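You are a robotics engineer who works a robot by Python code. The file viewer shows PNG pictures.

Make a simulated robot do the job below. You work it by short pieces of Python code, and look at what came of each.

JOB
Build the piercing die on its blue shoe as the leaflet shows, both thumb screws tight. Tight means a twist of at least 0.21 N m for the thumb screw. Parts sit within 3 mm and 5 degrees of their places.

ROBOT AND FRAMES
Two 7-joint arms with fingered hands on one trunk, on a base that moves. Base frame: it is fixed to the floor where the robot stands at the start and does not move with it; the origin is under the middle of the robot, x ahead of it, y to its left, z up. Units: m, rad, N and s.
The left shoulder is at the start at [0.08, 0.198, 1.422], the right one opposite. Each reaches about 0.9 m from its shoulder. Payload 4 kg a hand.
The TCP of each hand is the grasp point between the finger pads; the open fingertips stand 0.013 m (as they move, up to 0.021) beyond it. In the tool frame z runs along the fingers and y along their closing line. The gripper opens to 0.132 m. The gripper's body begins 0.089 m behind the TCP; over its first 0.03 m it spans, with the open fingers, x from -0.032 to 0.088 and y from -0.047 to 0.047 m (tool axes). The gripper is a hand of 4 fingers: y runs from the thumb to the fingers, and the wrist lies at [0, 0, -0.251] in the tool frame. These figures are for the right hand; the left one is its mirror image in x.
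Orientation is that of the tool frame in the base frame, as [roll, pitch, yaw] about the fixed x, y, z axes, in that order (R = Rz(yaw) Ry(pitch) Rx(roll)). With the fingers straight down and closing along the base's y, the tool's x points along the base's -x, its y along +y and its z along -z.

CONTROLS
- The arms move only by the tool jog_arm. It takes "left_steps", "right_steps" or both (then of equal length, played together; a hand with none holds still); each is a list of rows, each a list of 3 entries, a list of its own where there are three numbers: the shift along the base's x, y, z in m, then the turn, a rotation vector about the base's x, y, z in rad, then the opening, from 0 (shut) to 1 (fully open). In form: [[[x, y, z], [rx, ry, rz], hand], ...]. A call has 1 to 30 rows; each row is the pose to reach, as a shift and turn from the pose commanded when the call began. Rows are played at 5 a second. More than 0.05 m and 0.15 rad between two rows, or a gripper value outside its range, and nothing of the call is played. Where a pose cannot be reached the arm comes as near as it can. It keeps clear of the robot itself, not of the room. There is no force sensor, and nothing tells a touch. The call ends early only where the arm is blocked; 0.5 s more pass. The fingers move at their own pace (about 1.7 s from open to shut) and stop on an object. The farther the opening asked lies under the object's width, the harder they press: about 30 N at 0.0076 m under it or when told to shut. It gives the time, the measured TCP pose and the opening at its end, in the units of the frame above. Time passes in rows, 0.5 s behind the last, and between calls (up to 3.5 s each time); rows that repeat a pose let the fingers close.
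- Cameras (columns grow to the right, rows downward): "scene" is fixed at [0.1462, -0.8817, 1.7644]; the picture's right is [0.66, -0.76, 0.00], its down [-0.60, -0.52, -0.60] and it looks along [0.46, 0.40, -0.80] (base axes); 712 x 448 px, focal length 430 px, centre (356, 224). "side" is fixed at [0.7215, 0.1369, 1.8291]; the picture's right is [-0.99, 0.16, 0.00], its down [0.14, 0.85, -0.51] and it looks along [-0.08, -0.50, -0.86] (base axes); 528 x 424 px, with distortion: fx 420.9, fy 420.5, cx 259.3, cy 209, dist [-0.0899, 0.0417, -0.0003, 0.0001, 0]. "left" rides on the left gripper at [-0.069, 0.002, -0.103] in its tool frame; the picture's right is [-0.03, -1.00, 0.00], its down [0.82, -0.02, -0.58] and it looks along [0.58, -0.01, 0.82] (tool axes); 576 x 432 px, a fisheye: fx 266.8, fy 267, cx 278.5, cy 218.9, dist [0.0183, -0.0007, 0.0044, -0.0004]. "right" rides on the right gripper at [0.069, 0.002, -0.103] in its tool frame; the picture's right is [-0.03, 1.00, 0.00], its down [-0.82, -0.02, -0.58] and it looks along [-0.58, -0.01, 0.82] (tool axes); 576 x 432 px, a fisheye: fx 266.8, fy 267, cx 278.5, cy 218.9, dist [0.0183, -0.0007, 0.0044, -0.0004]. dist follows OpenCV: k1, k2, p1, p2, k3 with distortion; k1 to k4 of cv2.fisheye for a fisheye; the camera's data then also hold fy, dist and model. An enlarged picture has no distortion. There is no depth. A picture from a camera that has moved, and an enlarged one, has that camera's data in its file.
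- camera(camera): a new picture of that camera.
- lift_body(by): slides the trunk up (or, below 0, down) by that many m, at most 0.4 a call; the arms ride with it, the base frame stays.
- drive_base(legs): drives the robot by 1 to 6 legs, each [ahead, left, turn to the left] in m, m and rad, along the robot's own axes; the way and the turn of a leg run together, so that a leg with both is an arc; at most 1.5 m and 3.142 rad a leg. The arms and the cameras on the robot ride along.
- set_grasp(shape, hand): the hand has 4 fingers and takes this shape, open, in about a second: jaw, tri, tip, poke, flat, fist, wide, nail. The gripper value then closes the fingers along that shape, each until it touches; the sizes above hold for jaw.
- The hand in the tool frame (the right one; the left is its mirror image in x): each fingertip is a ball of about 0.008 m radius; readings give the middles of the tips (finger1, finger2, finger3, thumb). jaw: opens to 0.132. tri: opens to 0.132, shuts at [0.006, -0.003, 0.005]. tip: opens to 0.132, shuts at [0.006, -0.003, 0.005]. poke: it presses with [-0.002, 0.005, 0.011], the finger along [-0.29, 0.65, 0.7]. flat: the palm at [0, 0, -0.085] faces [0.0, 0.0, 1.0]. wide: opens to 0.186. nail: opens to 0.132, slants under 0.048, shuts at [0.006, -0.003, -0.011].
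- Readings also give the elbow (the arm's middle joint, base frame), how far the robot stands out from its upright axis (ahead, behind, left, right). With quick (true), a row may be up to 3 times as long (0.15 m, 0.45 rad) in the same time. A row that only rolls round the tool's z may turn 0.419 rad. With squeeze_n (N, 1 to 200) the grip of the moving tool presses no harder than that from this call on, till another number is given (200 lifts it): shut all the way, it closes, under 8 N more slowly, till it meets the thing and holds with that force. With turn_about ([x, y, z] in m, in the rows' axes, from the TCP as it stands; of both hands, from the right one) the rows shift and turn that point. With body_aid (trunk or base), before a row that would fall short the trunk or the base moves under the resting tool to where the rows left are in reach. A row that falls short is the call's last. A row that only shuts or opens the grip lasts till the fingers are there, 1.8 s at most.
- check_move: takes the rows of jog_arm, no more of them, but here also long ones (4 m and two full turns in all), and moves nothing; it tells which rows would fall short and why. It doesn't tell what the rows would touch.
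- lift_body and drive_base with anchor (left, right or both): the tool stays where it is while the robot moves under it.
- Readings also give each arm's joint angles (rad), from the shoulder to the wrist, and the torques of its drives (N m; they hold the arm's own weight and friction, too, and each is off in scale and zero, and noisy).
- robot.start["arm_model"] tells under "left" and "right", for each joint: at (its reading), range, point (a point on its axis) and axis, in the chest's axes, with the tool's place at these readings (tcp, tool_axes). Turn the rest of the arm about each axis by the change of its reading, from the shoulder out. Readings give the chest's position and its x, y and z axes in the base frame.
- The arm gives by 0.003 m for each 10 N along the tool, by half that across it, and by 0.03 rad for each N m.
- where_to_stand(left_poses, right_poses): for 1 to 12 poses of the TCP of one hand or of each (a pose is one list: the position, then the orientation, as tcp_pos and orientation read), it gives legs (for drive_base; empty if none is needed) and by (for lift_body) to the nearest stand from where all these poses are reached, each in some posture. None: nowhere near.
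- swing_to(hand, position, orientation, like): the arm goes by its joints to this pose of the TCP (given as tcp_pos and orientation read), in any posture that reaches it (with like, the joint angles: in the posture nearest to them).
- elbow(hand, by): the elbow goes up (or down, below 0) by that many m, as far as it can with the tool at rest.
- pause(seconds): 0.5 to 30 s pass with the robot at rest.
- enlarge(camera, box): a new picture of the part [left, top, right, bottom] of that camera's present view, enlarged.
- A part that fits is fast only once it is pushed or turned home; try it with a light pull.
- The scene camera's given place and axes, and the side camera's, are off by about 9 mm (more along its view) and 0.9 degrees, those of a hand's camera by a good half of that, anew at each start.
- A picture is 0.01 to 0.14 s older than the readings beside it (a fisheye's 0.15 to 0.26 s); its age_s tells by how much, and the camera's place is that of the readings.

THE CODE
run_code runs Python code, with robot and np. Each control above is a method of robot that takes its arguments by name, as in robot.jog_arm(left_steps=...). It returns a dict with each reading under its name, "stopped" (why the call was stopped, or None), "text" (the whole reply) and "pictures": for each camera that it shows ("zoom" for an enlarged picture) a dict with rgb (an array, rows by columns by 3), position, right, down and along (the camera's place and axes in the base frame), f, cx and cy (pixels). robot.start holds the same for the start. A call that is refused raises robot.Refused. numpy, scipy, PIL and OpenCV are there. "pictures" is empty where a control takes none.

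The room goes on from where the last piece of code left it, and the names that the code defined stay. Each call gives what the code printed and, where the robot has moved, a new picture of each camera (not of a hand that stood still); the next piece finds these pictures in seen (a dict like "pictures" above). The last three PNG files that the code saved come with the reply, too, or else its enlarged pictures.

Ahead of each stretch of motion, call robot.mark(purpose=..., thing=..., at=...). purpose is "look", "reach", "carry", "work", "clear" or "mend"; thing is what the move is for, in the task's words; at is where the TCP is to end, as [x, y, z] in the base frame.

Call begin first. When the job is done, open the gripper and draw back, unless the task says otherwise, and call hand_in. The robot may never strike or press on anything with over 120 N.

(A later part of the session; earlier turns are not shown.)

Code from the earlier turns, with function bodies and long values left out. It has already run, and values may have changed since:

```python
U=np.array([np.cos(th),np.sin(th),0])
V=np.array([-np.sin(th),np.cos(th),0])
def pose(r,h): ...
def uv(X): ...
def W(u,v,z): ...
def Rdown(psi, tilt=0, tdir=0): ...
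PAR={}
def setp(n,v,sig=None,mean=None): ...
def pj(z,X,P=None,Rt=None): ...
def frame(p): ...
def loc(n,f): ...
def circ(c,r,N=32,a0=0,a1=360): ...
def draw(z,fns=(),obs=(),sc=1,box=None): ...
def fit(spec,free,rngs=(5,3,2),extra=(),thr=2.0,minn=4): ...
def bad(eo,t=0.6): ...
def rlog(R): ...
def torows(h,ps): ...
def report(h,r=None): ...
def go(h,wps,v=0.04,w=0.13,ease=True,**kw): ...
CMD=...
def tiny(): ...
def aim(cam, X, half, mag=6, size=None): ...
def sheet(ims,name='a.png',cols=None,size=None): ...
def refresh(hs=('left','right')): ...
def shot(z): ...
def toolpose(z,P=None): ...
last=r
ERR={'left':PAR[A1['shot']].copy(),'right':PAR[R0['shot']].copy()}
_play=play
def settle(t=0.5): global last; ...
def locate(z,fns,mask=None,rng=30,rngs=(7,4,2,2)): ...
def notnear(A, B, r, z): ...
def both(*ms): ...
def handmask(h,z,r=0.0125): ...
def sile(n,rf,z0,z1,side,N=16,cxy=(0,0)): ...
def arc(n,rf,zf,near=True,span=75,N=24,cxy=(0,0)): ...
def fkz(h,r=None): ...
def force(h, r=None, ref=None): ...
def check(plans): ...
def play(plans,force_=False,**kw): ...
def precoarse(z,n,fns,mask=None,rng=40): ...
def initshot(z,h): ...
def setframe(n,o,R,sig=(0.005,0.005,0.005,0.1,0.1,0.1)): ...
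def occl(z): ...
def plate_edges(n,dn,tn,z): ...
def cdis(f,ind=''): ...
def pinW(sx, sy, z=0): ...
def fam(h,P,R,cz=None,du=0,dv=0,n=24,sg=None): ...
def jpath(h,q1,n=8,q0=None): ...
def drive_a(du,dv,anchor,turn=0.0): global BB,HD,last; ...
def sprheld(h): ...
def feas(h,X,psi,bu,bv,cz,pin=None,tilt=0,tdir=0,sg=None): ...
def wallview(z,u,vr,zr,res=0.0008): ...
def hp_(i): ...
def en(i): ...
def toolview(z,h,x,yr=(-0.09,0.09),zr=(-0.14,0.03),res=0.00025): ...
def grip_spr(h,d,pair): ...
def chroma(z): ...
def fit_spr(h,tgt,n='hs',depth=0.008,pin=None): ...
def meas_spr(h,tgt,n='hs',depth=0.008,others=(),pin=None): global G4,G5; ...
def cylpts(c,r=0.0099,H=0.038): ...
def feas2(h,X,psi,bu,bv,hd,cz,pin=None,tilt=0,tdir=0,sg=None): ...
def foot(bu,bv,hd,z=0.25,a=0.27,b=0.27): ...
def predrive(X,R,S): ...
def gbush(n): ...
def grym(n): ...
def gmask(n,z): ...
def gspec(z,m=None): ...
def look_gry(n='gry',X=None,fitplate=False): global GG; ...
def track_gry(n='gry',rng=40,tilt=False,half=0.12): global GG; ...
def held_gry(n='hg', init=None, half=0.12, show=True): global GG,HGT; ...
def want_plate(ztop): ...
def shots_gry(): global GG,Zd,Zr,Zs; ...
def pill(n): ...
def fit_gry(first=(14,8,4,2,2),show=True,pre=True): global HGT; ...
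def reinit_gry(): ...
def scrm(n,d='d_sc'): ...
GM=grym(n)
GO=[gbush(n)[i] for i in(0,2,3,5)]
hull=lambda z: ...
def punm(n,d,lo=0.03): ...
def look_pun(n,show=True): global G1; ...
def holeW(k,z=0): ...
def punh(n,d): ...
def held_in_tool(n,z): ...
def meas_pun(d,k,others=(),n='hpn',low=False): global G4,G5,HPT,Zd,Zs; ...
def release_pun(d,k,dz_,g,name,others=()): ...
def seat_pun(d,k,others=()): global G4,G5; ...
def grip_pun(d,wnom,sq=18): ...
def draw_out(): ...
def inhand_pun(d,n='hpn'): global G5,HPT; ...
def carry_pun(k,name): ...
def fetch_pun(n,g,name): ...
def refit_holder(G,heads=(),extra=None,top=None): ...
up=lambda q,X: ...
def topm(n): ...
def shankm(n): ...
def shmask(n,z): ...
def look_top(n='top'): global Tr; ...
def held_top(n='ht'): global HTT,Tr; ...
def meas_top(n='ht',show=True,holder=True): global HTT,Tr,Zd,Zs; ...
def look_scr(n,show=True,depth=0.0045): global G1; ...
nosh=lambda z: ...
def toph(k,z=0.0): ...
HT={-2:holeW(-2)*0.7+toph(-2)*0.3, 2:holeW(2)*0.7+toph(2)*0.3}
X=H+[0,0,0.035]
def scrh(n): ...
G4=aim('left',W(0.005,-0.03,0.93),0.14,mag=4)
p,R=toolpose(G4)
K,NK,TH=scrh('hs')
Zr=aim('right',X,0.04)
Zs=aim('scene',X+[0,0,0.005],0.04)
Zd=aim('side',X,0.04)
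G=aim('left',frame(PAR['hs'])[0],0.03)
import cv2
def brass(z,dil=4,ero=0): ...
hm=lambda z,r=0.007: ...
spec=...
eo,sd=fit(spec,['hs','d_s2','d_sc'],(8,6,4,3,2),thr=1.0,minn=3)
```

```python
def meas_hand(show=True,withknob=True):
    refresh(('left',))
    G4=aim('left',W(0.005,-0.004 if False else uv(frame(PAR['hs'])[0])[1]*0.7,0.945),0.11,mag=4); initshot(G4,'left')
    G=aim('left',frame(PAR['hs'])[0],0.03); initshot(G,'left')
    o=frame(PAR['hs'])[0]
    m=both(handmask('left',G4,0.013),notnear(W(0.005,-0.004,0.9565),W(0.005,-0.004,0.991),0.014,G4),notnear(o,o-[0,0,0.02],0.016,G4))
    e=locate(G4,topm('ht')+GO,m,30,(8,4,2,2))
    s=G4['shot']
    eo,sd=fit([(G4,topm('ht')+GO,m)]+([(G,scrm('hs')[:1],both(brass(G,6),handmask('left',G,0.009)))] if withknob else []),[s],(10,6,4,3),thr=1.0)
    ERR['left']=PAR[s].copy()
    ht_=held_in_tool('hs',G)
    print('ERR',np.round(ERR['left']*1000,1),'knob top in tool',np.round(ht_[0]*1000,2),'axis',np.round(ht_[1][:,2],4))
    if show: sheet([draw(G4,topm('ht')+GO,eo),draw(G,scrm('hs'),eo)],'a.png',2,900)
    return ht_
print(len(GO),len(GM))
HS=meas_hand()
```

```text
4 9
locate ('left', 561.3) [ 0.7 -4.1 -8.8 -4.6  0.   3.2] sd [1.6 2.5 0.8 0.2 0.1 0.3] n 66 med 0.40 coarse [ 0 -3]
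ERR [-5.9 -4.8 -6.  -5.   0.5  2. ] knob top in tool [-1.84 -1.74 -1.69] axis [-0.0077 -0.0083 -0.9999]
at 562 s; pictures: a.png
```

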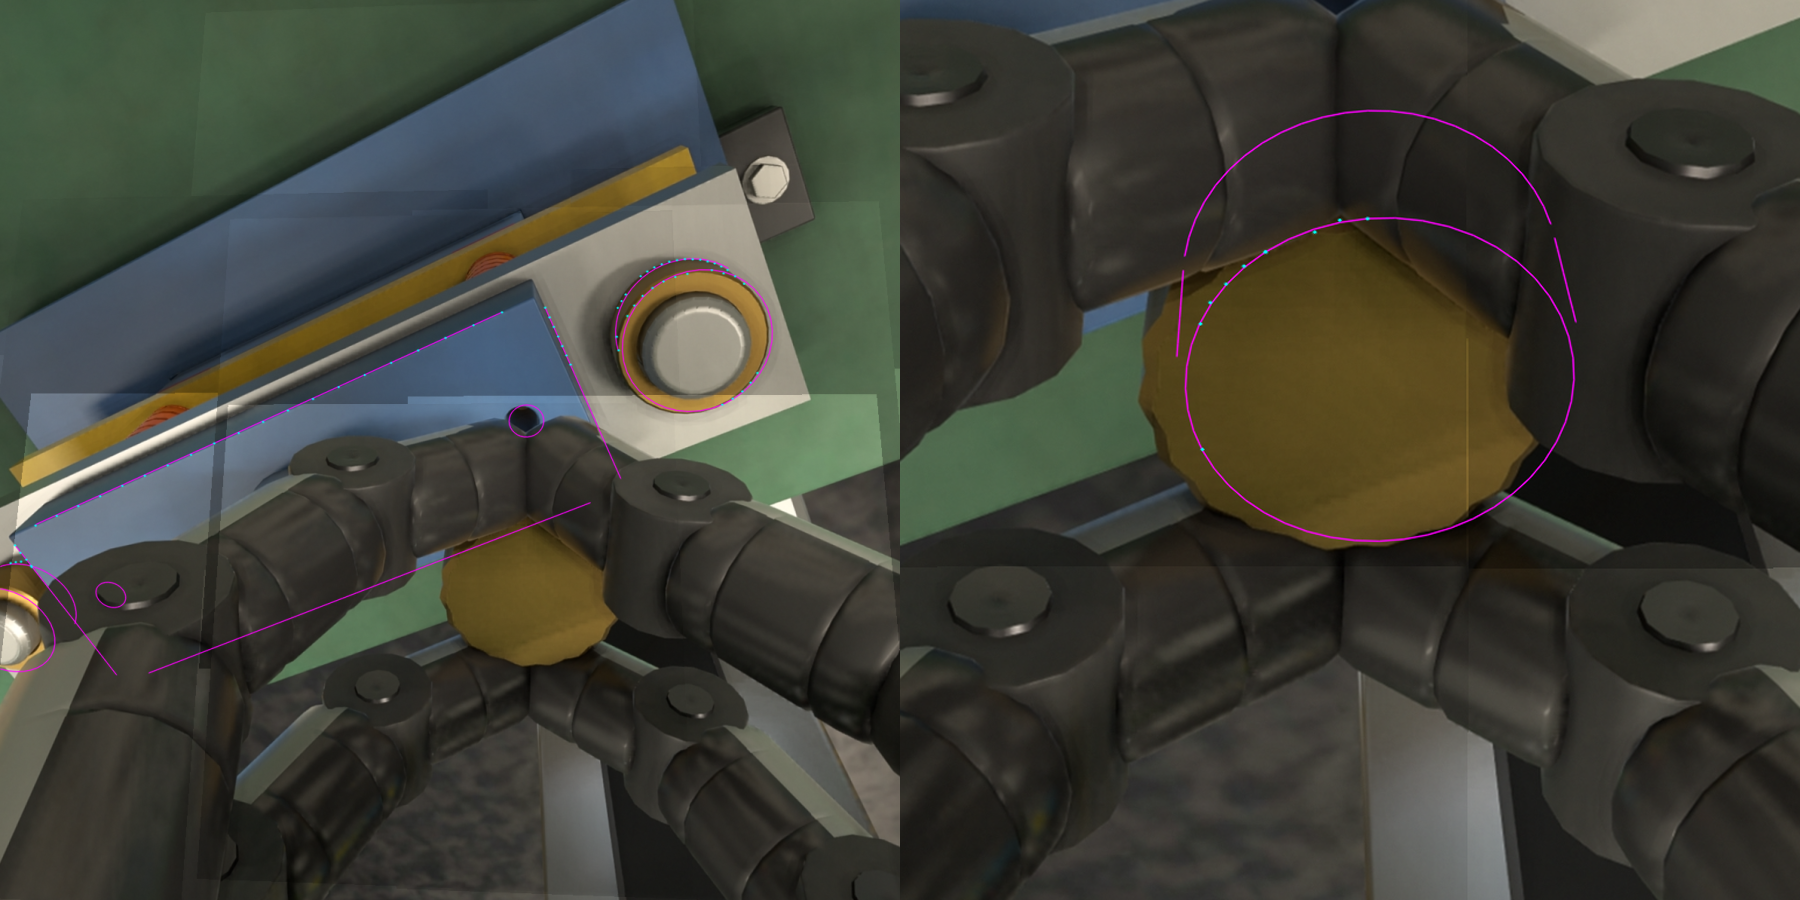

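```python
G4=aim('left',W(0.005,-0.045,0.945),0.11,mag=4); G=aim('left',frame(PAR['hs'])[0],0.03)
s=G4['shot']; print(s,G['shot'],G4['rgb'].shape)
o=frame(PAR['hs'])[0]
m=both(handmask('left',G4,0.013),notnear(W(0.005,-0.004,0.9565),W(0.005,-0.004,0.991),0.014,G4),notnear(o,o-[0,0,0.02],0.016,G4))
ERR['left']=np.array([0.002,-0.004,-0.007,-0.0046,-0.001,0.003])
e=locate(G4,topm('ht')+GO,m,30,(8,4,2,2))
p,R=toolpose(G4); print('tool',np.round(uv(p)*1000,2),np.round(R[:,2],4), 'cmd',np.round(uv(CMD['left'][0])*1000,2),'read',np.round(uv(pose(last,'left')[0])*1000,2),'fk',np.round(uv(fkz('left'))*1000,2))
setp('hk',list(PAR['hs']),[0.004]*3+[0.0001,0.001,0.001])
ktop=[loc('hk',lambda P:circ([0,0,-0.0005],0.0131,64))]
def kmask(z):
    a=z['rgb'].astype(float); a=cv2.GaussianBlur(a,(0,0),1.5)
    return ((a[...,0]-a[...,2])>0.5*a[...,0])&(a[...,0]>45)
mk=kmask(G); n,lab=cv2.connectedComponents(mk.astype(np.uint8)); c=np.round(pj(G,o)).astype(int); mk=lab==lab[c[1],c[0]]
cs=max(cv2.findContours(mk.astype(np.uint8),cv2.RETR_EXTERNAL,cv2.CHAIN_APPROX_NONE)[0],key=len)[:,0,:].astype(float)
cen=cs.mean(0); ang=np.degrees(np.arctan2(cs[:,1]-cen[1],cs[:,0]-cen[0]))
sel=cs[((ang>25)&(ang<185))|(ang<-175)]
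from scipy.optimize import least_squares as _ls2
from scipy.spatial import cKDTree
def res(x):
    q=pj(G,W(*x)+circ([0,0,-0.0007],0.0132,720)); return cKDTree(q).query(sel)[0]
rr=_ls2(res,uv(o),x_scale=0.001,diff_step=None,jac='3-point',loss='soft_l1')
print('knob by hand cam',np.round(rr.x*1000,2),'rms',np.sqrt((res(rr.x)**2).mean()),'in tool',np.round(R.T@(W(*rr.x)-p)*1000,2),'outside cams',np.round(uv(o)*1000,2))
PAR['hk'][:3]=rr.x
sheet([draw(G4,topm('ht')+GO,e),draw(G,ktop)],'a.png',2,950)
```

```text
('left', 561.3) ('left', 561.3) (1196, 1196, 3)
locate ('left', 561.3) [ 5.5 -1.1 -7.7 -4.9 -1.5  2.2] sd [1.6 2.3 0.8 0.2 0.1 0.2] n 96 med 0.68 coarse [-2 -1]
tool [   4.6   -62.46 1022.17] [ 0.0011  0.0055 -1.    ] cmd [   9.04  -59.98 1020.  ] read [   5.32  -62.4  1021.5 ] fk [-202.16  344.02 -378.8 ]
knob by hand cam [   7.24  -63.34 1025.73] rms 2.031772164299201 in tool [-2.75  0.36 -3.56] outside cams [   4.96  -62.88 1023.71]
at 562 s; pictures: a.png
```

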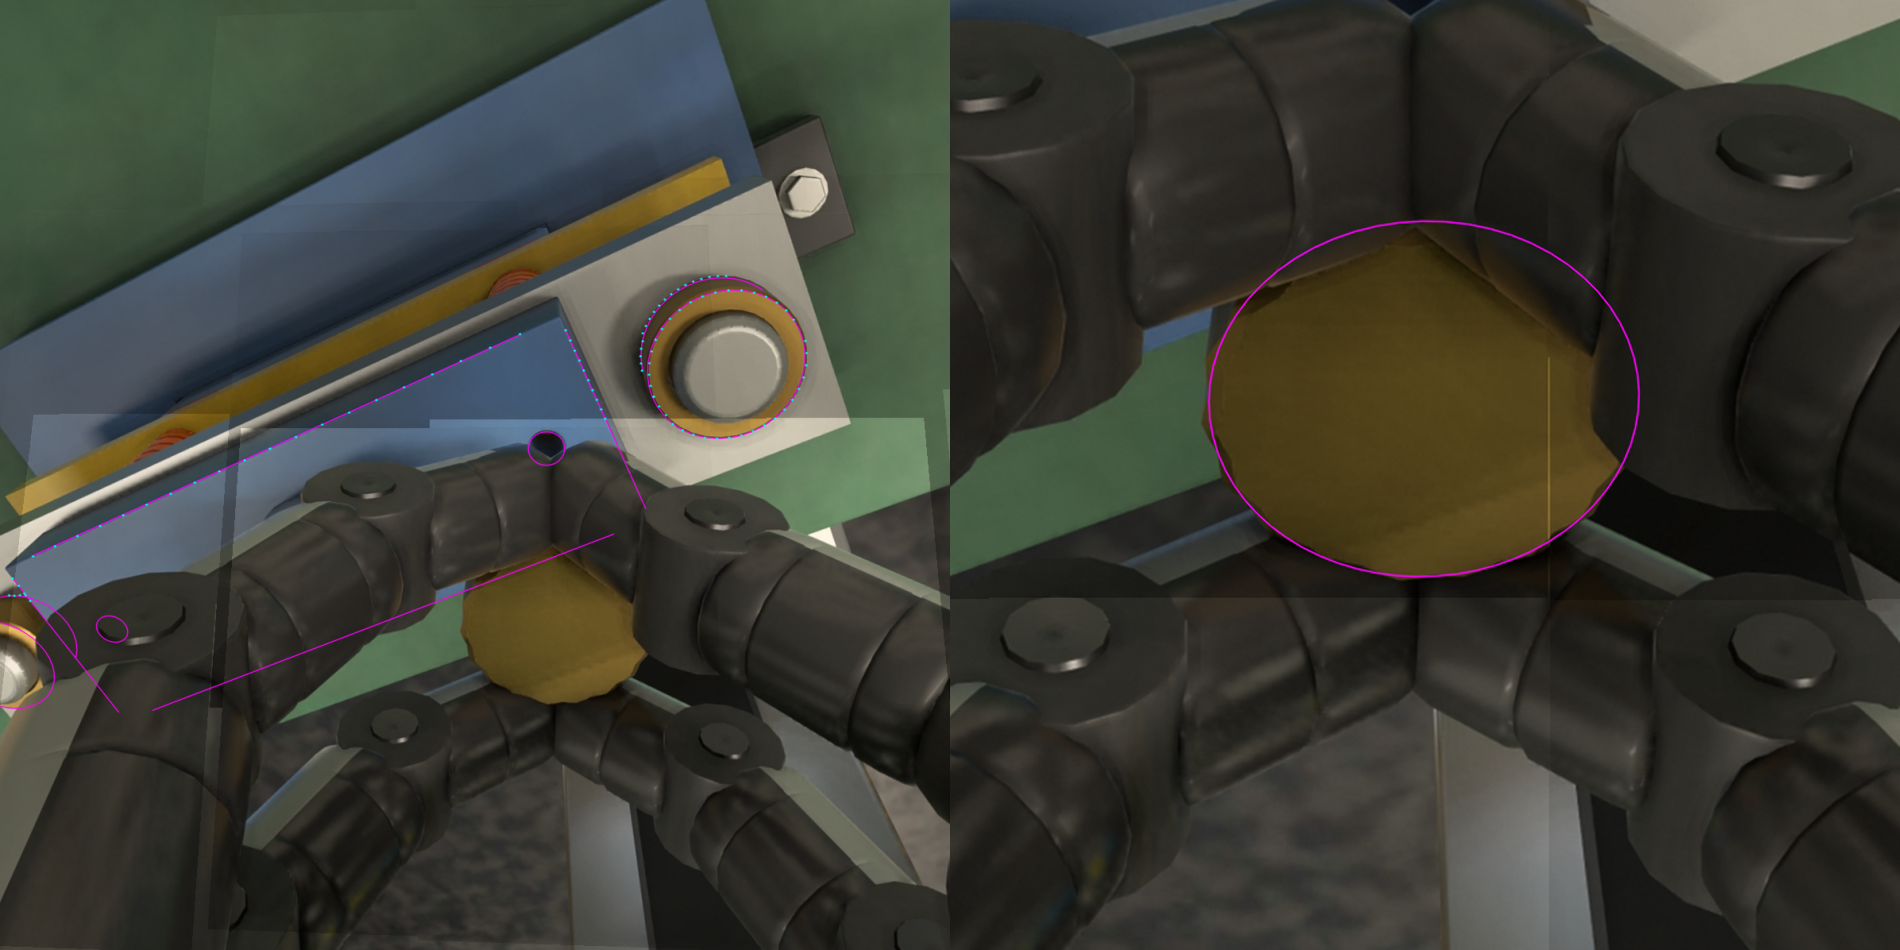

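```python
ERR['left']=PAR[s].copy()
LS=0.0468
def meas_scr(k,dz=0.0,show=True,tip=True,rng=(8,6,4,3,2)):
    global Zr,Zs,Zd
    PAR['hs'][2]+=dz; setp('hs',list(PAR['hs']),[0.003]*3+[0.0001,0.03,0.03])
    o=frame(PAR['hs'])[0]; X=o-[0,0,0.024]
    Zr=aim('right',X,0.04); Zs=aim('scene',X+[0,0,0.005],0.04); Zd=aim('side',X,0.04)
    K,NK,TH=scrh('hs'); up=lambda q,X:X[:,2]>0.9575
    if not tip: TH=TH[:2]
    hm=lambda z,r=0.007: handmask('left',z,r)
    shk=lambda z: notnear(W(0.005,-0.004,0.9565),W(0.005,-0.004,0.980),0.0135,z)
    spec=[(Zr,K[1:]+NK,both(brass(Zr),hm(Zr,0.009),shk(Zr))),(Zr,TH,both(up,shk(Zr))),(Zs,K,both(brass(Zs),hm(Zs,0.01))),
          (Zs,TH,both(up,hm(Zs,0.01),notnear(o,o-[0,0,0.010],0.015,Zs))),(Zd,K,both(brass(Zd),hm(Zd,0.011))),(Zd,TH,both(up,hm(Zd,0.01),notnear(o,o-[0,0,0.010],0.015,Zd)))]
    eo,sd=fit(spec,['hs'],rng,thr=1.0,minn=3)
    o,Rn=frame(PAR['hs'])
    print('top-hole',np.round((uv(o)-uv(HT[k]))*1000,2),'tip-hole',np.round((uv(o-LS*Rn[:,2])-uv(HT[k]))*1000,2),'gap under neck %.2f'%((o[2]-PAR['d_sc'][4]-0.9566)*1000),'sd',np.round(sd['hs']*1000,2),bad(eo,1.0))
    if show: sheet([draw(z,K+NK+TH,eo) for z in (Zr,Zs,Zd)],'a.png',3,660)
    else: tiny()
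o,Rn=frame(PAR['hs']); tip=o-LS*Rn[:,2]
dv_=HT[-2]+[0,0,0.003]-tip; print(np.round(dv_*1000,2))
p,R,g=CMD['left']
robot.mark(purpose='carry',thing='first thumb screw',at=[float(x) for x in p+dv_])
go('left',[(p+dv_,R,0.0)],v=0.006)
report('left'); settle()
PAR['hs'][:3]=uv(o+dv_); meas_scr(-2)
```

```text
[  0.44   0.22 -17.31]
left t 562.9 cmd [ 0.0094 -0.0597  1.0027] psi 155.0 read-cmd mm [-2.5 -2.3  1.3] rot [ 0.003 -0.001 -0.012] open 0.0002 chest z 1.4015
   q [-0.593, -0.061, 1.398, 0.435, 0.784, -2.215, 2.508] tau [2.21, 9.97, 13.94, 6.67, -0.32, 0.16, -0.03]
left t 562.9 cmd [ 0.0094 -0.0597  1.0027] psi 155.0 read-cmd mm [-2.5 -2.3  1.3] rot [ 0.003 -0.001 -0.012] open 0.0002 chest z 1.4015
   q [-0.593, -0.061, 1.398, 0.435, 0.784, -2.215, 2.508] tau [2.21, 9.97, 13.94, 6.67, -0.32, 0.16, -0.03]
top-hole [-0.03 -0.45 49.67] tip-hole [ 0.14 -0.29  2.87] gap under neck 27.89 sd [0.09 0.11 0.05 0.1  2.6  2.56] []
at 563 s; pictures: scene, left, side, a.png
```

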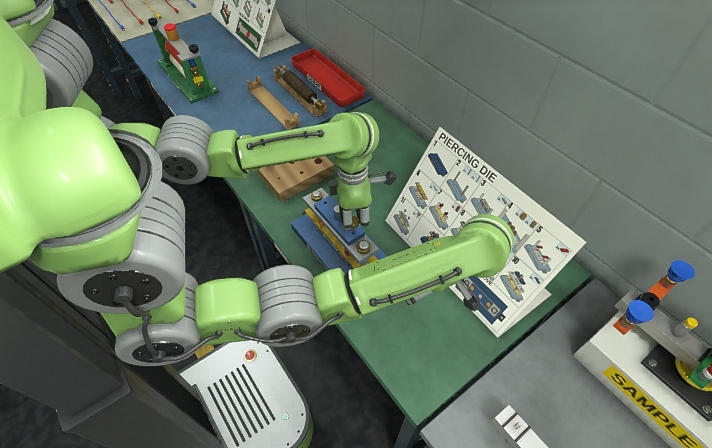

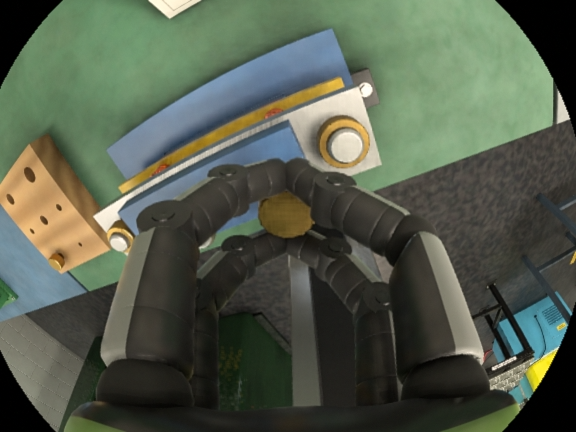

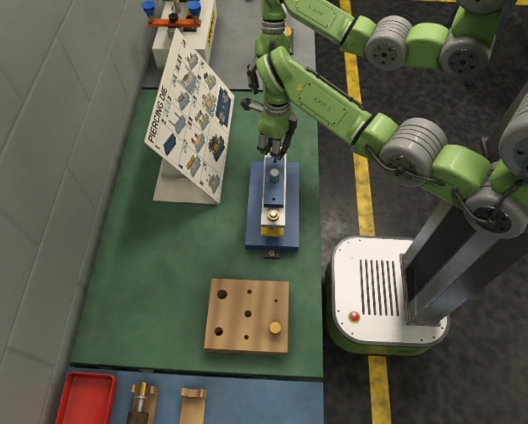

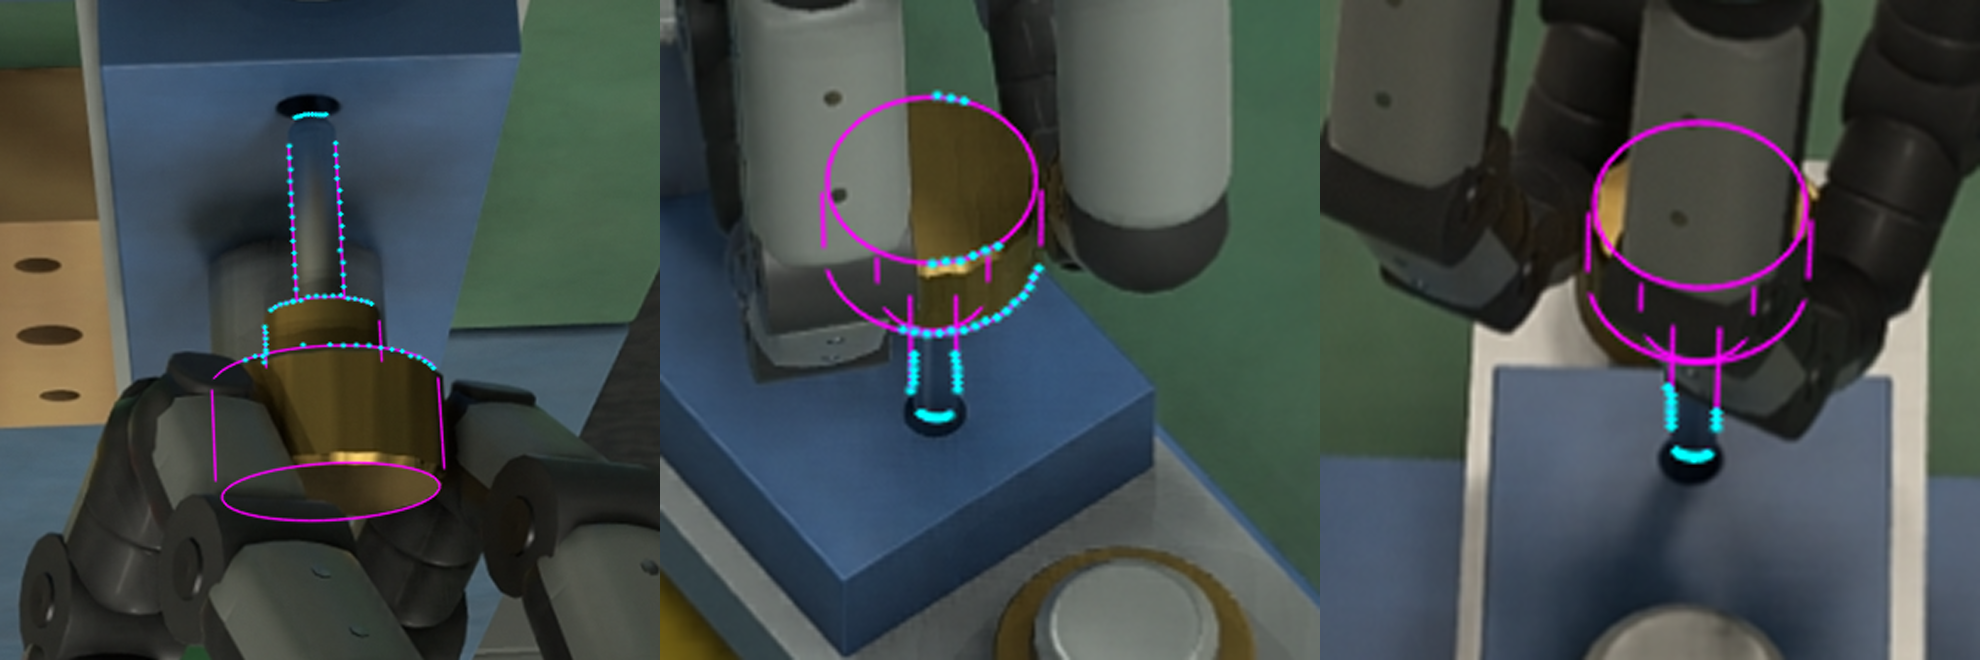

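```python
p,R,g=CMD['left']; ref0=last; z0=fkz('left')
dv_=-0.0001*U+0.0003*V+np.array([0,0,-0.0235])
robot.mark(purpose='carry',thing='first thumb screw',at=[float(x) for x in p+dv_])
l=np.array([dv_[0],dv_[1],0])
rows=[(p+l+[0,0,-z],R,0.0) for z in (0.002,0.005,0.009,0.013,0.017,0.020,0.022,0.0235)]
r=play({'left':rows}); report('left'); print('fk',np.round((fkz('left')-z0)*1000,1),'F',np.round(force('left',ref=ref0),1),r['left_fingertips'])
settle(); meas_scr(-2,dz=-0.0228,tip=False,rng=(14,8,6,4,3,2))
```

```text
left t 565.3 cmd [ 0.0093 -0.0594  0.9792] psi 155.0 read-cmd mm [-3.1 -1.9  3.7] rot [-0.    -0.001 -0.011] open 0.0001 chest z 1.4033
   q [-0.595, -0.059, 1.34, 0.45, 0.742, -2.147, 2.468] tau [2.3, 9.3, 11.73, 5.05, -0.01, 0.45, -0.03]
left t 565.3 cmd [ 0.0093 -0.0594  0.9792] psi 155.0 read-cmd mm [-3.1 -1.9  3.7] rot [-0.    -0.001 -0.011] open 0.0001 chest z 1.4033
   q [-0.595, -0.059, 1.34, 0.45, 0.742, -2.147, 2.468] tau [2.3, 9.3, 11.73, 5.05, -0.01, 0.45, -0.03]
fk [  0.9  -1.6 -21.6] F [-1.5  1.5  4.7] [[-0.0181, 0.0079, 0.004], [0.0178, 0.0046, 0.0037], [0.0176, -0.005, 0.0043], [-0.0192, -0.0031, 0.0032]]
top-hole [-0.22 -0.8  27.81] tip-hole [  0.8   -2.17 -18.96] gap under neck 6.04 sd [0.14 0.15 0.09 0.1  8.21 7.29] [('right1', 1.3)]
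at 566 s; pictures: scene, left, side, a.png
```

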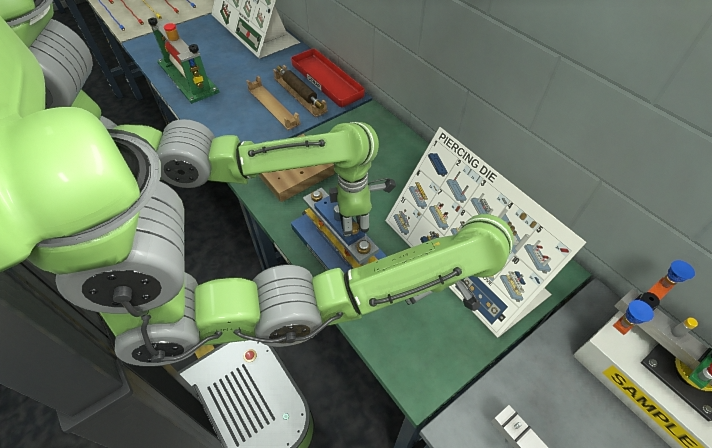

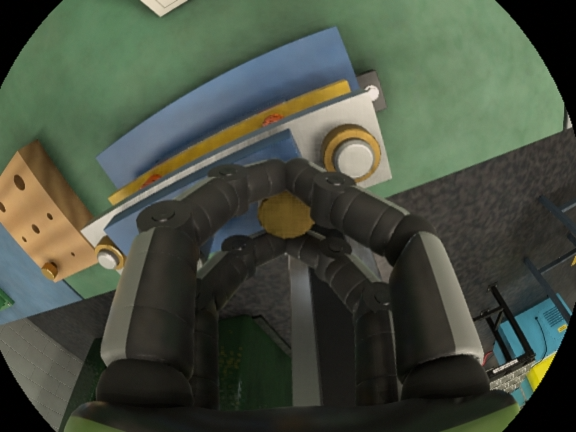

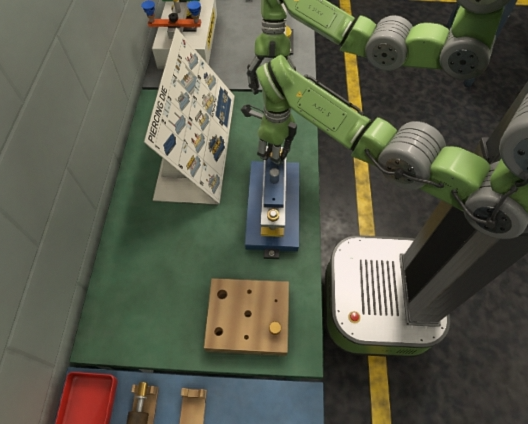

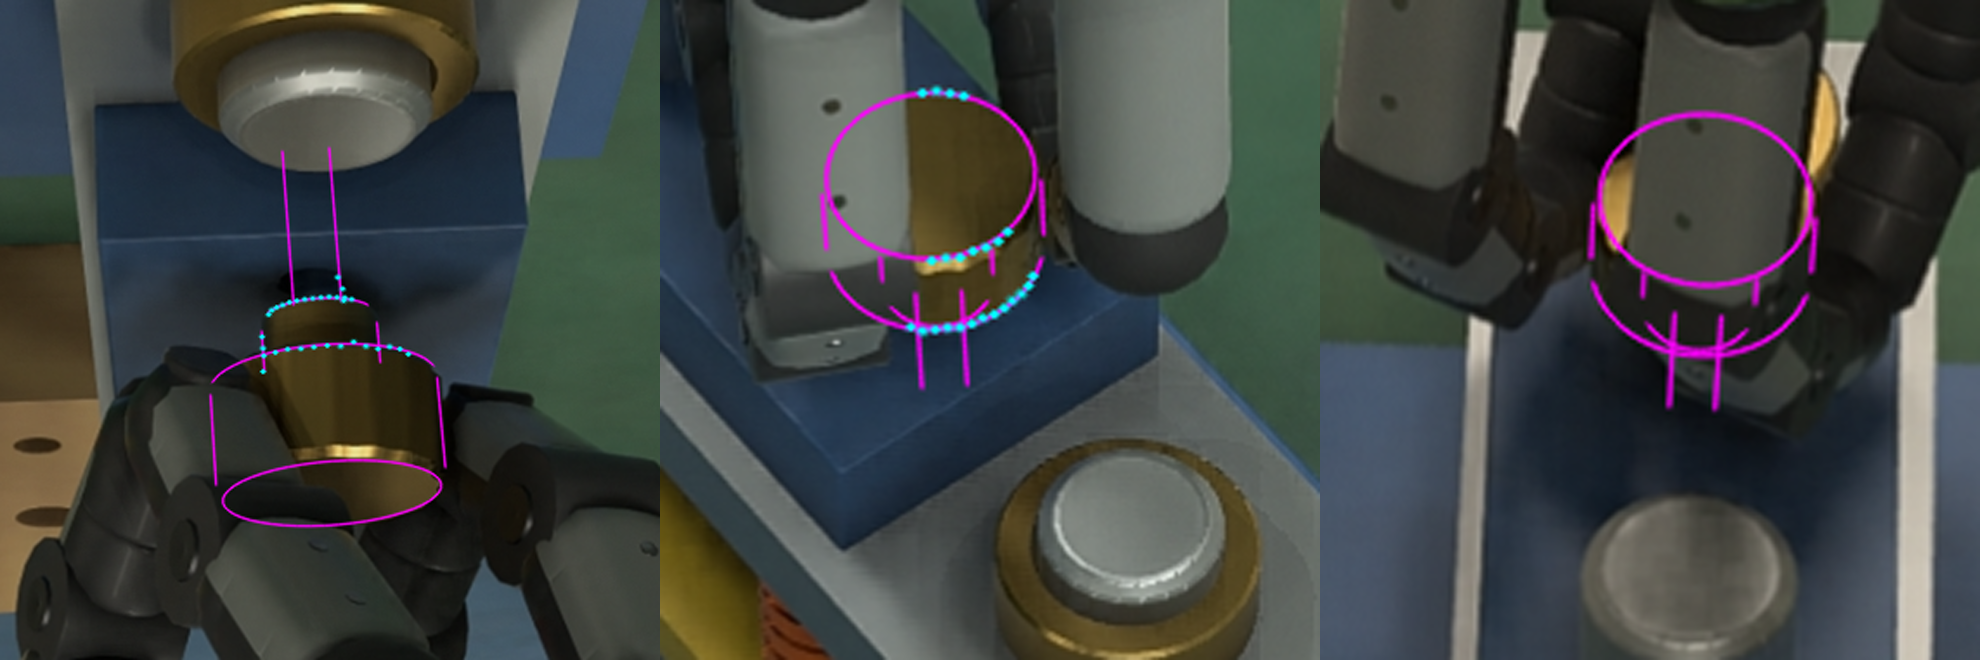

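```python
print(np.round(rlog(Rdown(150)@Rdown(155).T),4)); cdis(_play); cdis(torows)
PSI=515.0
def turn_rows(psi0,psi1,dz,g,step=0.38,p0=None):
    p=CMD['left'][0] if p0 is None else p0
    tot=abs(np.radians(psi1-psi0)); n=int(np.ceil(tot/step+1))
    st=np.ones(n); st[0]=st[-1]=0.5; s=np.cumsum(st)/st.sum()
    return [(p+[0,0,dz*a],Rdown(psi0+(psi1-psi0)*a),g) for a in s]
rows=turn_rows(515,365,-0.0005,0.0)
print(len(rows),check({'left':rows}))
```

```text
[ 0.      0.     -0.0873]
play('plans',) max <<genexpr>> make_function plans .values (0) get_iter (0) (1) =>n, plans; .items (0) get_iter h p swap m0 swap get_iter for_iter:to L2 unpack_sequence =>h, p; h, p p -1 [] l1 n len p (1) - * + map_add jump_backward end_for ; =>plans; =>h; =>p; 0 =>i; i, n compare_op:bool(<) if_false min 30 n, i - (2) =>m; plans .items (0) get_iter for_iter:to L8 unpack_sequence =>h, p; range m (1) get_iter for_iter:to L7 =>j; np .linalg .norm rlog p, i j + [] 1 [] CMD h [] 1 [] .T @ (1) (1) 3.0 compare_op:bool(>) if_true jump_backward min m, j (2) =>m; ; jump_backward end_for ; jump_backward end_for ; robot .jog_arm () m0 plans .items (0) get_iter h p swap m0 swap get_iter for_iter:to L10 unpack_sequence =>h, p; h '_steps' + torows h, p i, i m + binary_slice (2) map_add jump_backward end_for ; swap =>p; =>h; dict_merge kw dict_merge (1) =>r, r; =>last; plans .items (0) get_iter for_iter:to L12 unpack_sequence =>h, p; p, i m + 1 - [] CMD h []=; jump_backward end_for ; LOG .append r 'time' [] CMD get_iter h swap m0 swap get_iter for_iter:to L14 =>h, h; CMD h [] map_add jump_backward end_for ; swap =>h; r .items (0) get_iter k v swap m0 swap get_iter for_iter:to L17 unpack_sequence =>k, v; k 'pictures' compare_op:bool(!=) if_true jump_backward k, v map_add jump_backward end_for ; swap =>v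; =>k; t3 (1) ; i, m += =>i; r 'text' [] .split '\n' (1) get_iter l swap l0 swap get_iter for_iter:to L20 =>l, l; .split ':' (1) 0 [] r contains_op if_true jump_backward l list_append jump_backward end_for ; =>extra; =>l; r 'stopped' [] to_bool if_true extra to_bool if_false print r 'stopped' [] to_bool if_false 'STOPPED' jump_forward 'NOTE' r 'stopped' [] extra (3) ; r 'stopped' [] to_bool if_false jump_forward i, n compare_op:bool(<) if_false jump_backward plans get_iter for_iter:to L28 =>h; report h (1) ; jump_backward end_for ; r ret ; swap ; swap =>p; =>h; reraise swap ; swap =>p; =>h; reraise swap ; swap =>h; reraise swap ; swap =>v; =>k; reraise swap ; swap =>l; reraise
   <genexpr>('.0',) ret ; ; .0 get_iter for_iter:to L2 =>p; len p (1) yield_value ; jump_backward end_for ; ret None; (3) reraise
torows('h', 'ps') CMD h [] unpack_sequence =>p0, R0_; =>_; ps get_iter p R g x swap l0 swap get_iter for_iter:to L6 unpack_sequence =>p, R; =>g, p; p0 - get_iter x swap l0 swap get_iter for_iter:to L3 =>x; float x (1) list_append jump_backward end_for ; swap =>x; rlog R, R0_ .T @ (1) get_iter x swap l0 swap get_iter for_iter:to L5 =>x; float x (1) list_append jump_backward end_for ; swap =>x; float np .clip g 0.132 / 0 1 (3) (1) l3 list_append jump_backward end_for ; swap =>x; =>g; =>R; =>p; ret ; swap ; swap =>x; reraise swap ; swap =>x; reraise swap ; swap =>x; =>g; =>R; =>p; reraise
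8 (True, 'every row is in reach')
at 566 s; pictures: scene, side
```

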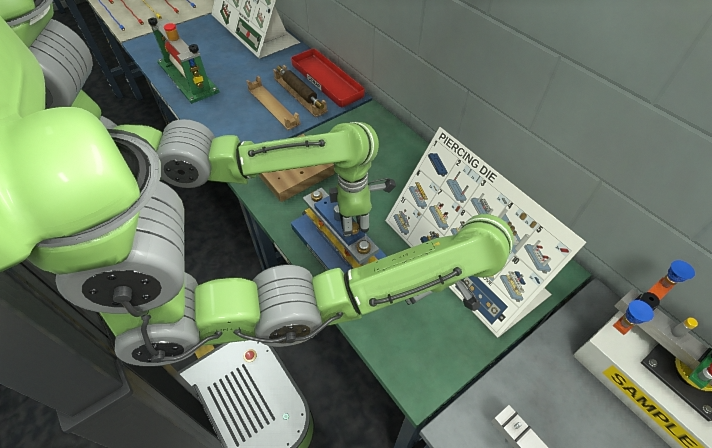

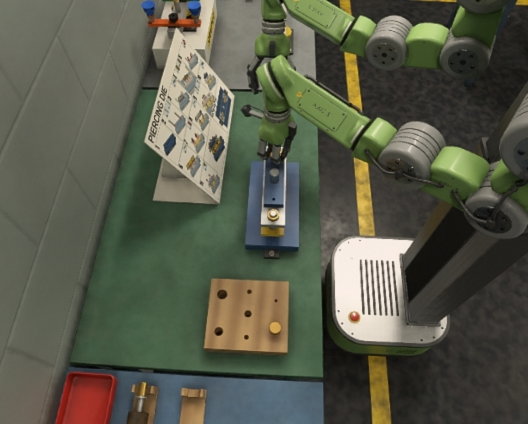

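```python
robot.mark(purpose='work',thing='first thumb screw',at=[float(x) for x in rows[-1][0]])
try:
    r=play({'left':rows})
except robot.Refused as e:
    print('refused',e); raise
PSI=365
print('fk',np.round((fkz('left')-z0)*1000,1),'F',np.round(force('left',ref=ref0),1),r['left_fingertips'])
settle(); meas_scr(-2,dz=-0.0004,tip=False)
```

```text
left t 567.8 cmd [ 0.0093 -0.0594  0.9787] psi 5.0 read-cmd mm [-2.  -2.7  3.5] rot [-0.003  0.006 -0.006] open 0.0 chest z 1.4024
   q [-0.588, 0.003, 1.063, 0.784, 0.878, -2.346, -0.023] tau [2.41, 8.63, 10.92, 4.78, -0.32, -0.14, -0.03]
fk [  1.4  -0.4 -21.7] F [-0.8  0.3  5.3] [[-0.0181, 0.0079, 0.004], [0.0177, 0.0044, 0.0036], [0.0176, -0.005, 0.0043], [-0.0186, -0.003, 0.0028]]
top-hole [-0.51 -0.05 27.26] tip-hole [  0.47  -1.91 -19.49] gap under neck 5.49 sd [0.13 0.11 0.06 0.1  7.62 7.51] [('right3', 1.5)]
at 568 s; pictures: scene, left, side, a.png
```

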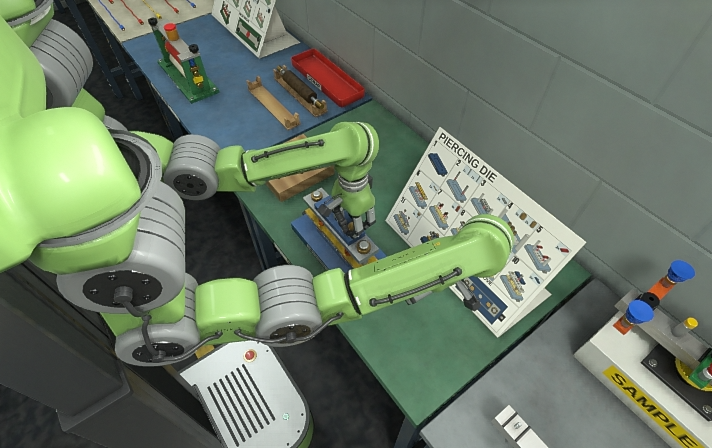

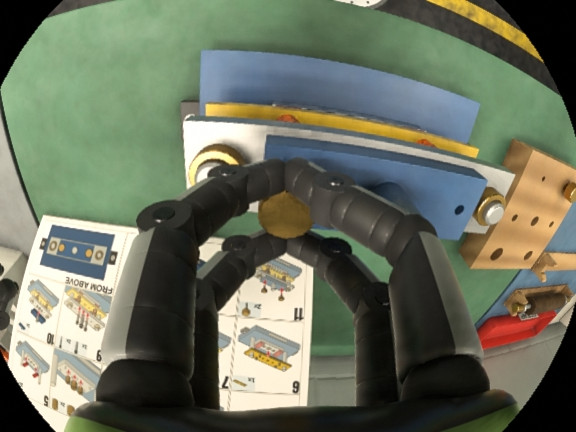

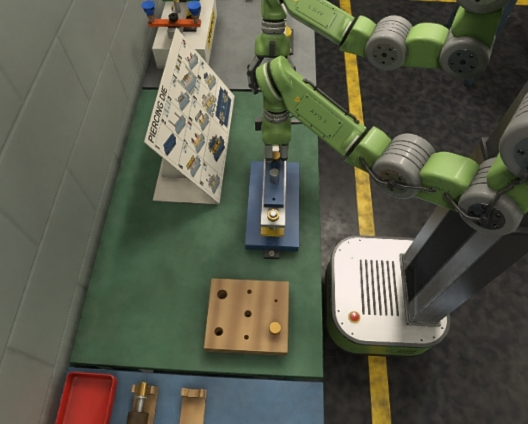

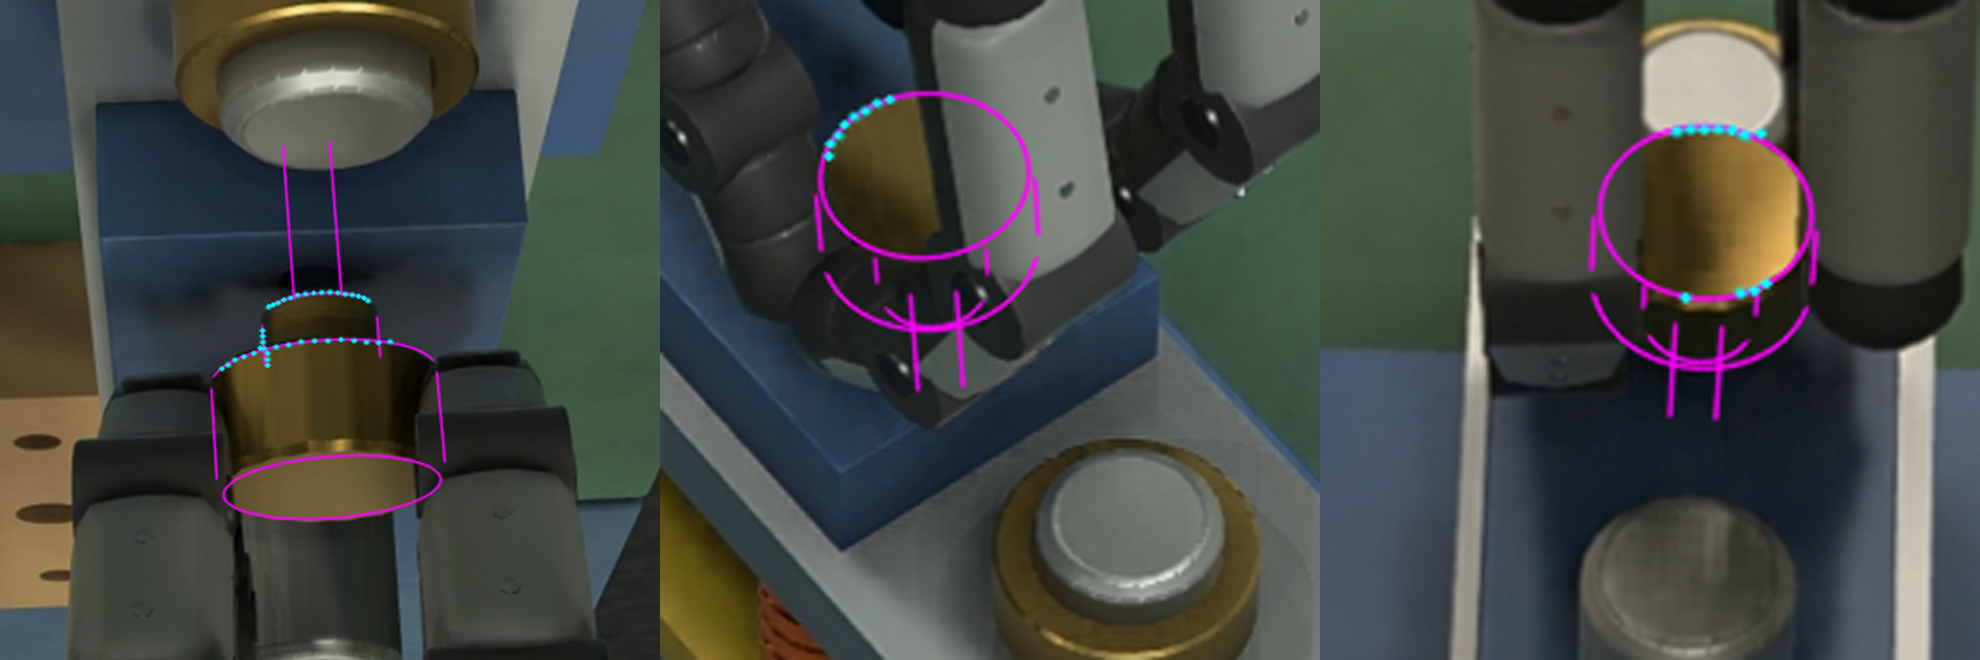

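```python
def meas_in(k,dz=0.0,show=True,rng=(8,6,4,3,2)):
    global Zr,Zs,Zd
    h=uv(HT[k]); z=PAR['hs'][2]+dz
    setp('hs',[h[0],h[1],z,0.2147,0,0],[0.0007,0.0007,0.003,0.0001,0.002,0.002])
    o=frame(PAR['hs'])[0]; X=o-[0,0,0.012]
    Zr=aim('right',X,0.035); Zs=aim('scene',X,0.04); Zd=aim('side',X,0.04)
    K,NK,TH=scrh('hs')
    hm=lambda z,r=0.007: handmask('left',z,r)
    shk=lambda z: notnear(W(0.005,-0.004,0.9565),W(0.005,-0.004,0.980),0.0135,z)
    mr=[brass(Zr),hm(Zr,0.009)]+([shk(Zr)] if k>0 else [])
    spec=[(Zr,K[1:]+NK,both(*mr)),(Zs,K,both(brass(Zs),hm(Zs,0.01))),(Zd,K,both(brass(Zd),hm(Zd,0.011)))]
    eo,sd=fit(spec,['hs'],rng,thr=1.0,minn=3)
    o,Rn=frame(PAR['hs'])
    print('top-hole',np.round((uv(o)-uv(HT[k]))*1000,2),'gap under neck %.2f'%((o[2]-PAR['d_sc'][4]-0.9566)*1000),'sd',np.round(sd['hs'][:3]*1000,2),bad(eo,1.0))
    if show: sheet([draw(z,K+NK,eo) for z in (Zr,Zs,Zd)],'a.png',3,660)
    else: tiny()
meas_in(-2,show=False)
rows=turn_rows(365,205,-0.0005,0.0)
robot.mark(purpose='work',thing='first thumb screw',at=[float(x) for x in rows[-1][0]])
r=play({'left':rows}); PSI=205
print('fk',np.round((fkz('left')-z0)*1000,1),'F',np.round(force('left',ref=ref0),1),r['left_fingertips'])
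settle(); meas_in(-2,dz=-0.0004)
```

```text
top-hole [-0.65 -0.28 27.18] gap under neck 5.41 sd [0.05 0.1  0.06] [('right0', 1.4)]
left t 570.4 cmd [ 0.0093 -0.0594  0.9782] psi 205.0 read-cmd mm [-2.3 -2.3  2.5] rot [-0.002  0.001 -0.006] open 0.0 chest z 1.4024
   q [-0.592, 0.15, 0.667, 1.154, 1.054, -2.585, -2.634] tau [2.87, 9.34, 9.91, 4.43, -0.59, -0.34, -0.04]
fk [  0.7  -1.1 -22.6] F [-7.   2.7 10.5] [[-0.0181, 0.0079, 0.004], [0.0177, 0.0044, 0.0036], [0.0179, -0.0055, 0.004], [-0.0186, -0.003, 0.0028]]
top-hole [-0.18 -0.44 26.75] gap under neck 4.98 sd [0.06 0.15 0.09] [('right0', 1.6), ('right4', 1.0)]
at 571 s; pictures: scene, left, side, t.png, a.png
```

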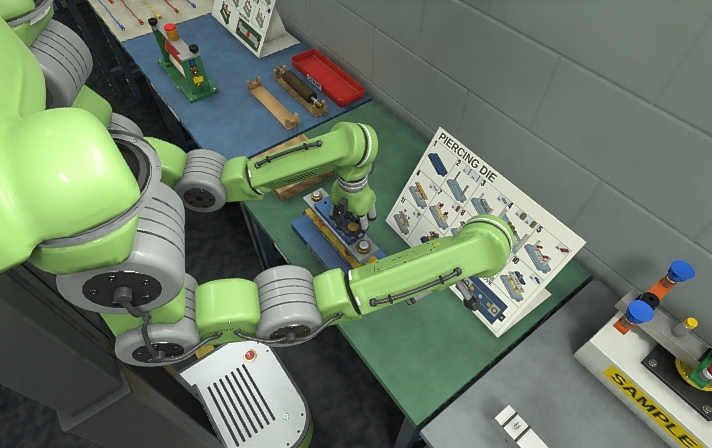

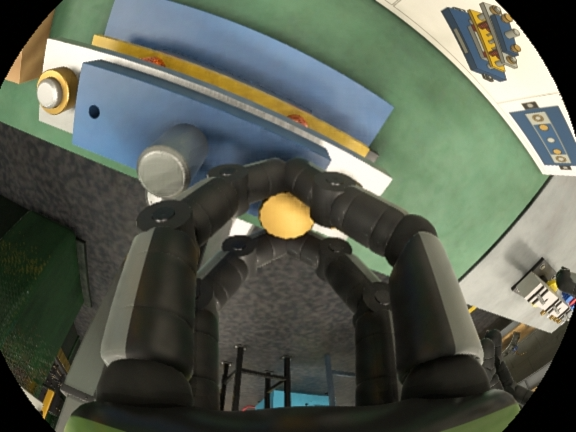

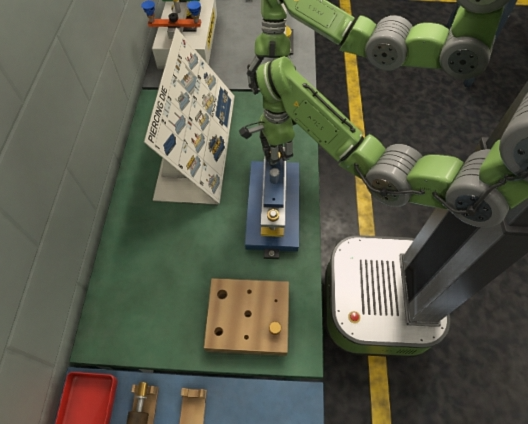

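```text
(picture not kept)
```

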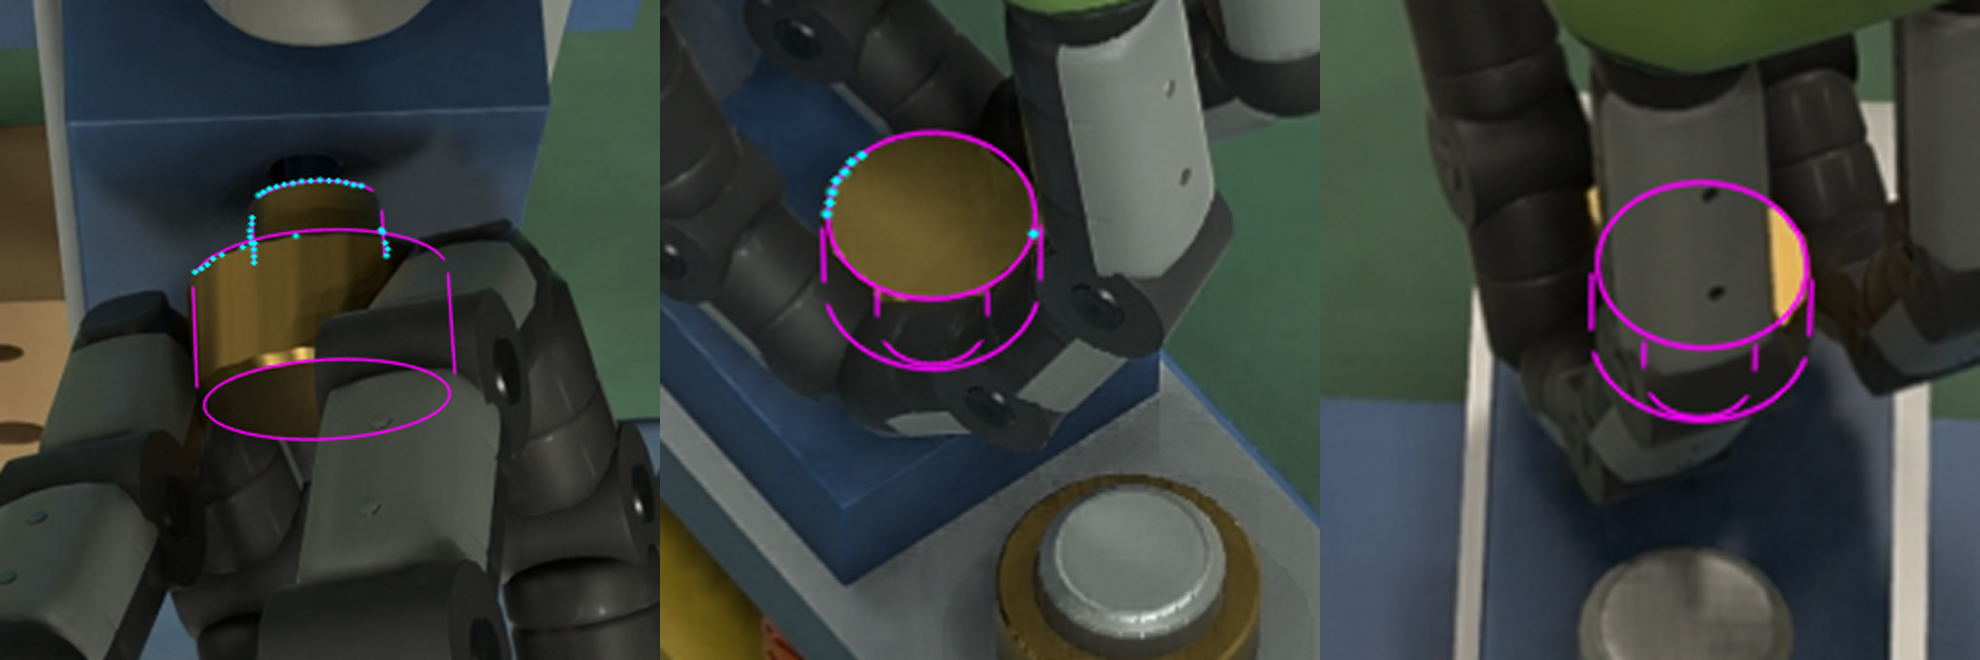

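```python
refresh(('left',))
G=aim('left',frame(PAR['hs'])[0]+[0,0,0.005],0.05); initshot(G,'left')
p,R=toolpose(G)
# overlay a grid in the plane x=-0.027 (outer side of the near fingers)
img=G['rgb'].copy()
for y in np.arange(-0.05,0.051,0.005):
    q=pj(G,p+np.array([[-0.027,y,z] for z in np.linspace(-0.045,0.013,20)])@R.T); cv2.polylines(img,[np.round(q).astype(np.int32)],False,(255,0,255) if abs(round(y*1000))%10==0 else (120,0,120),1)
for z in np.arange(-0.045,0.014,0.005):
    q=pj(G,p+np.array([[-0.027,y,z] for y in np.linspace(-0.05,0.05,20)])@R.T); cv2.polylines(img,[np.round(q).astype(np.int32)],False,(0,255,255) if abs(round(z*1000))%10==0 else (0,120,120),1)
    cv2.putText(img,'%d'%round(z*1000),tuple(np.round(q[10]).astype(int)),0,0.6,(255,255,0),1)
for y in np.arange(-0.05,0.051,0.01):
    q=pj(G,p+np.array([-0.027,y,0.012])@R.T); cv2.putText(img,'%d'%round(y*1000),tuple(np.round(q).astype(int)),0,0.6,(255,255,255),1)
sheet([img],'a.png',1,1300)
```

```text
at 571 s; pictures: a.png
```

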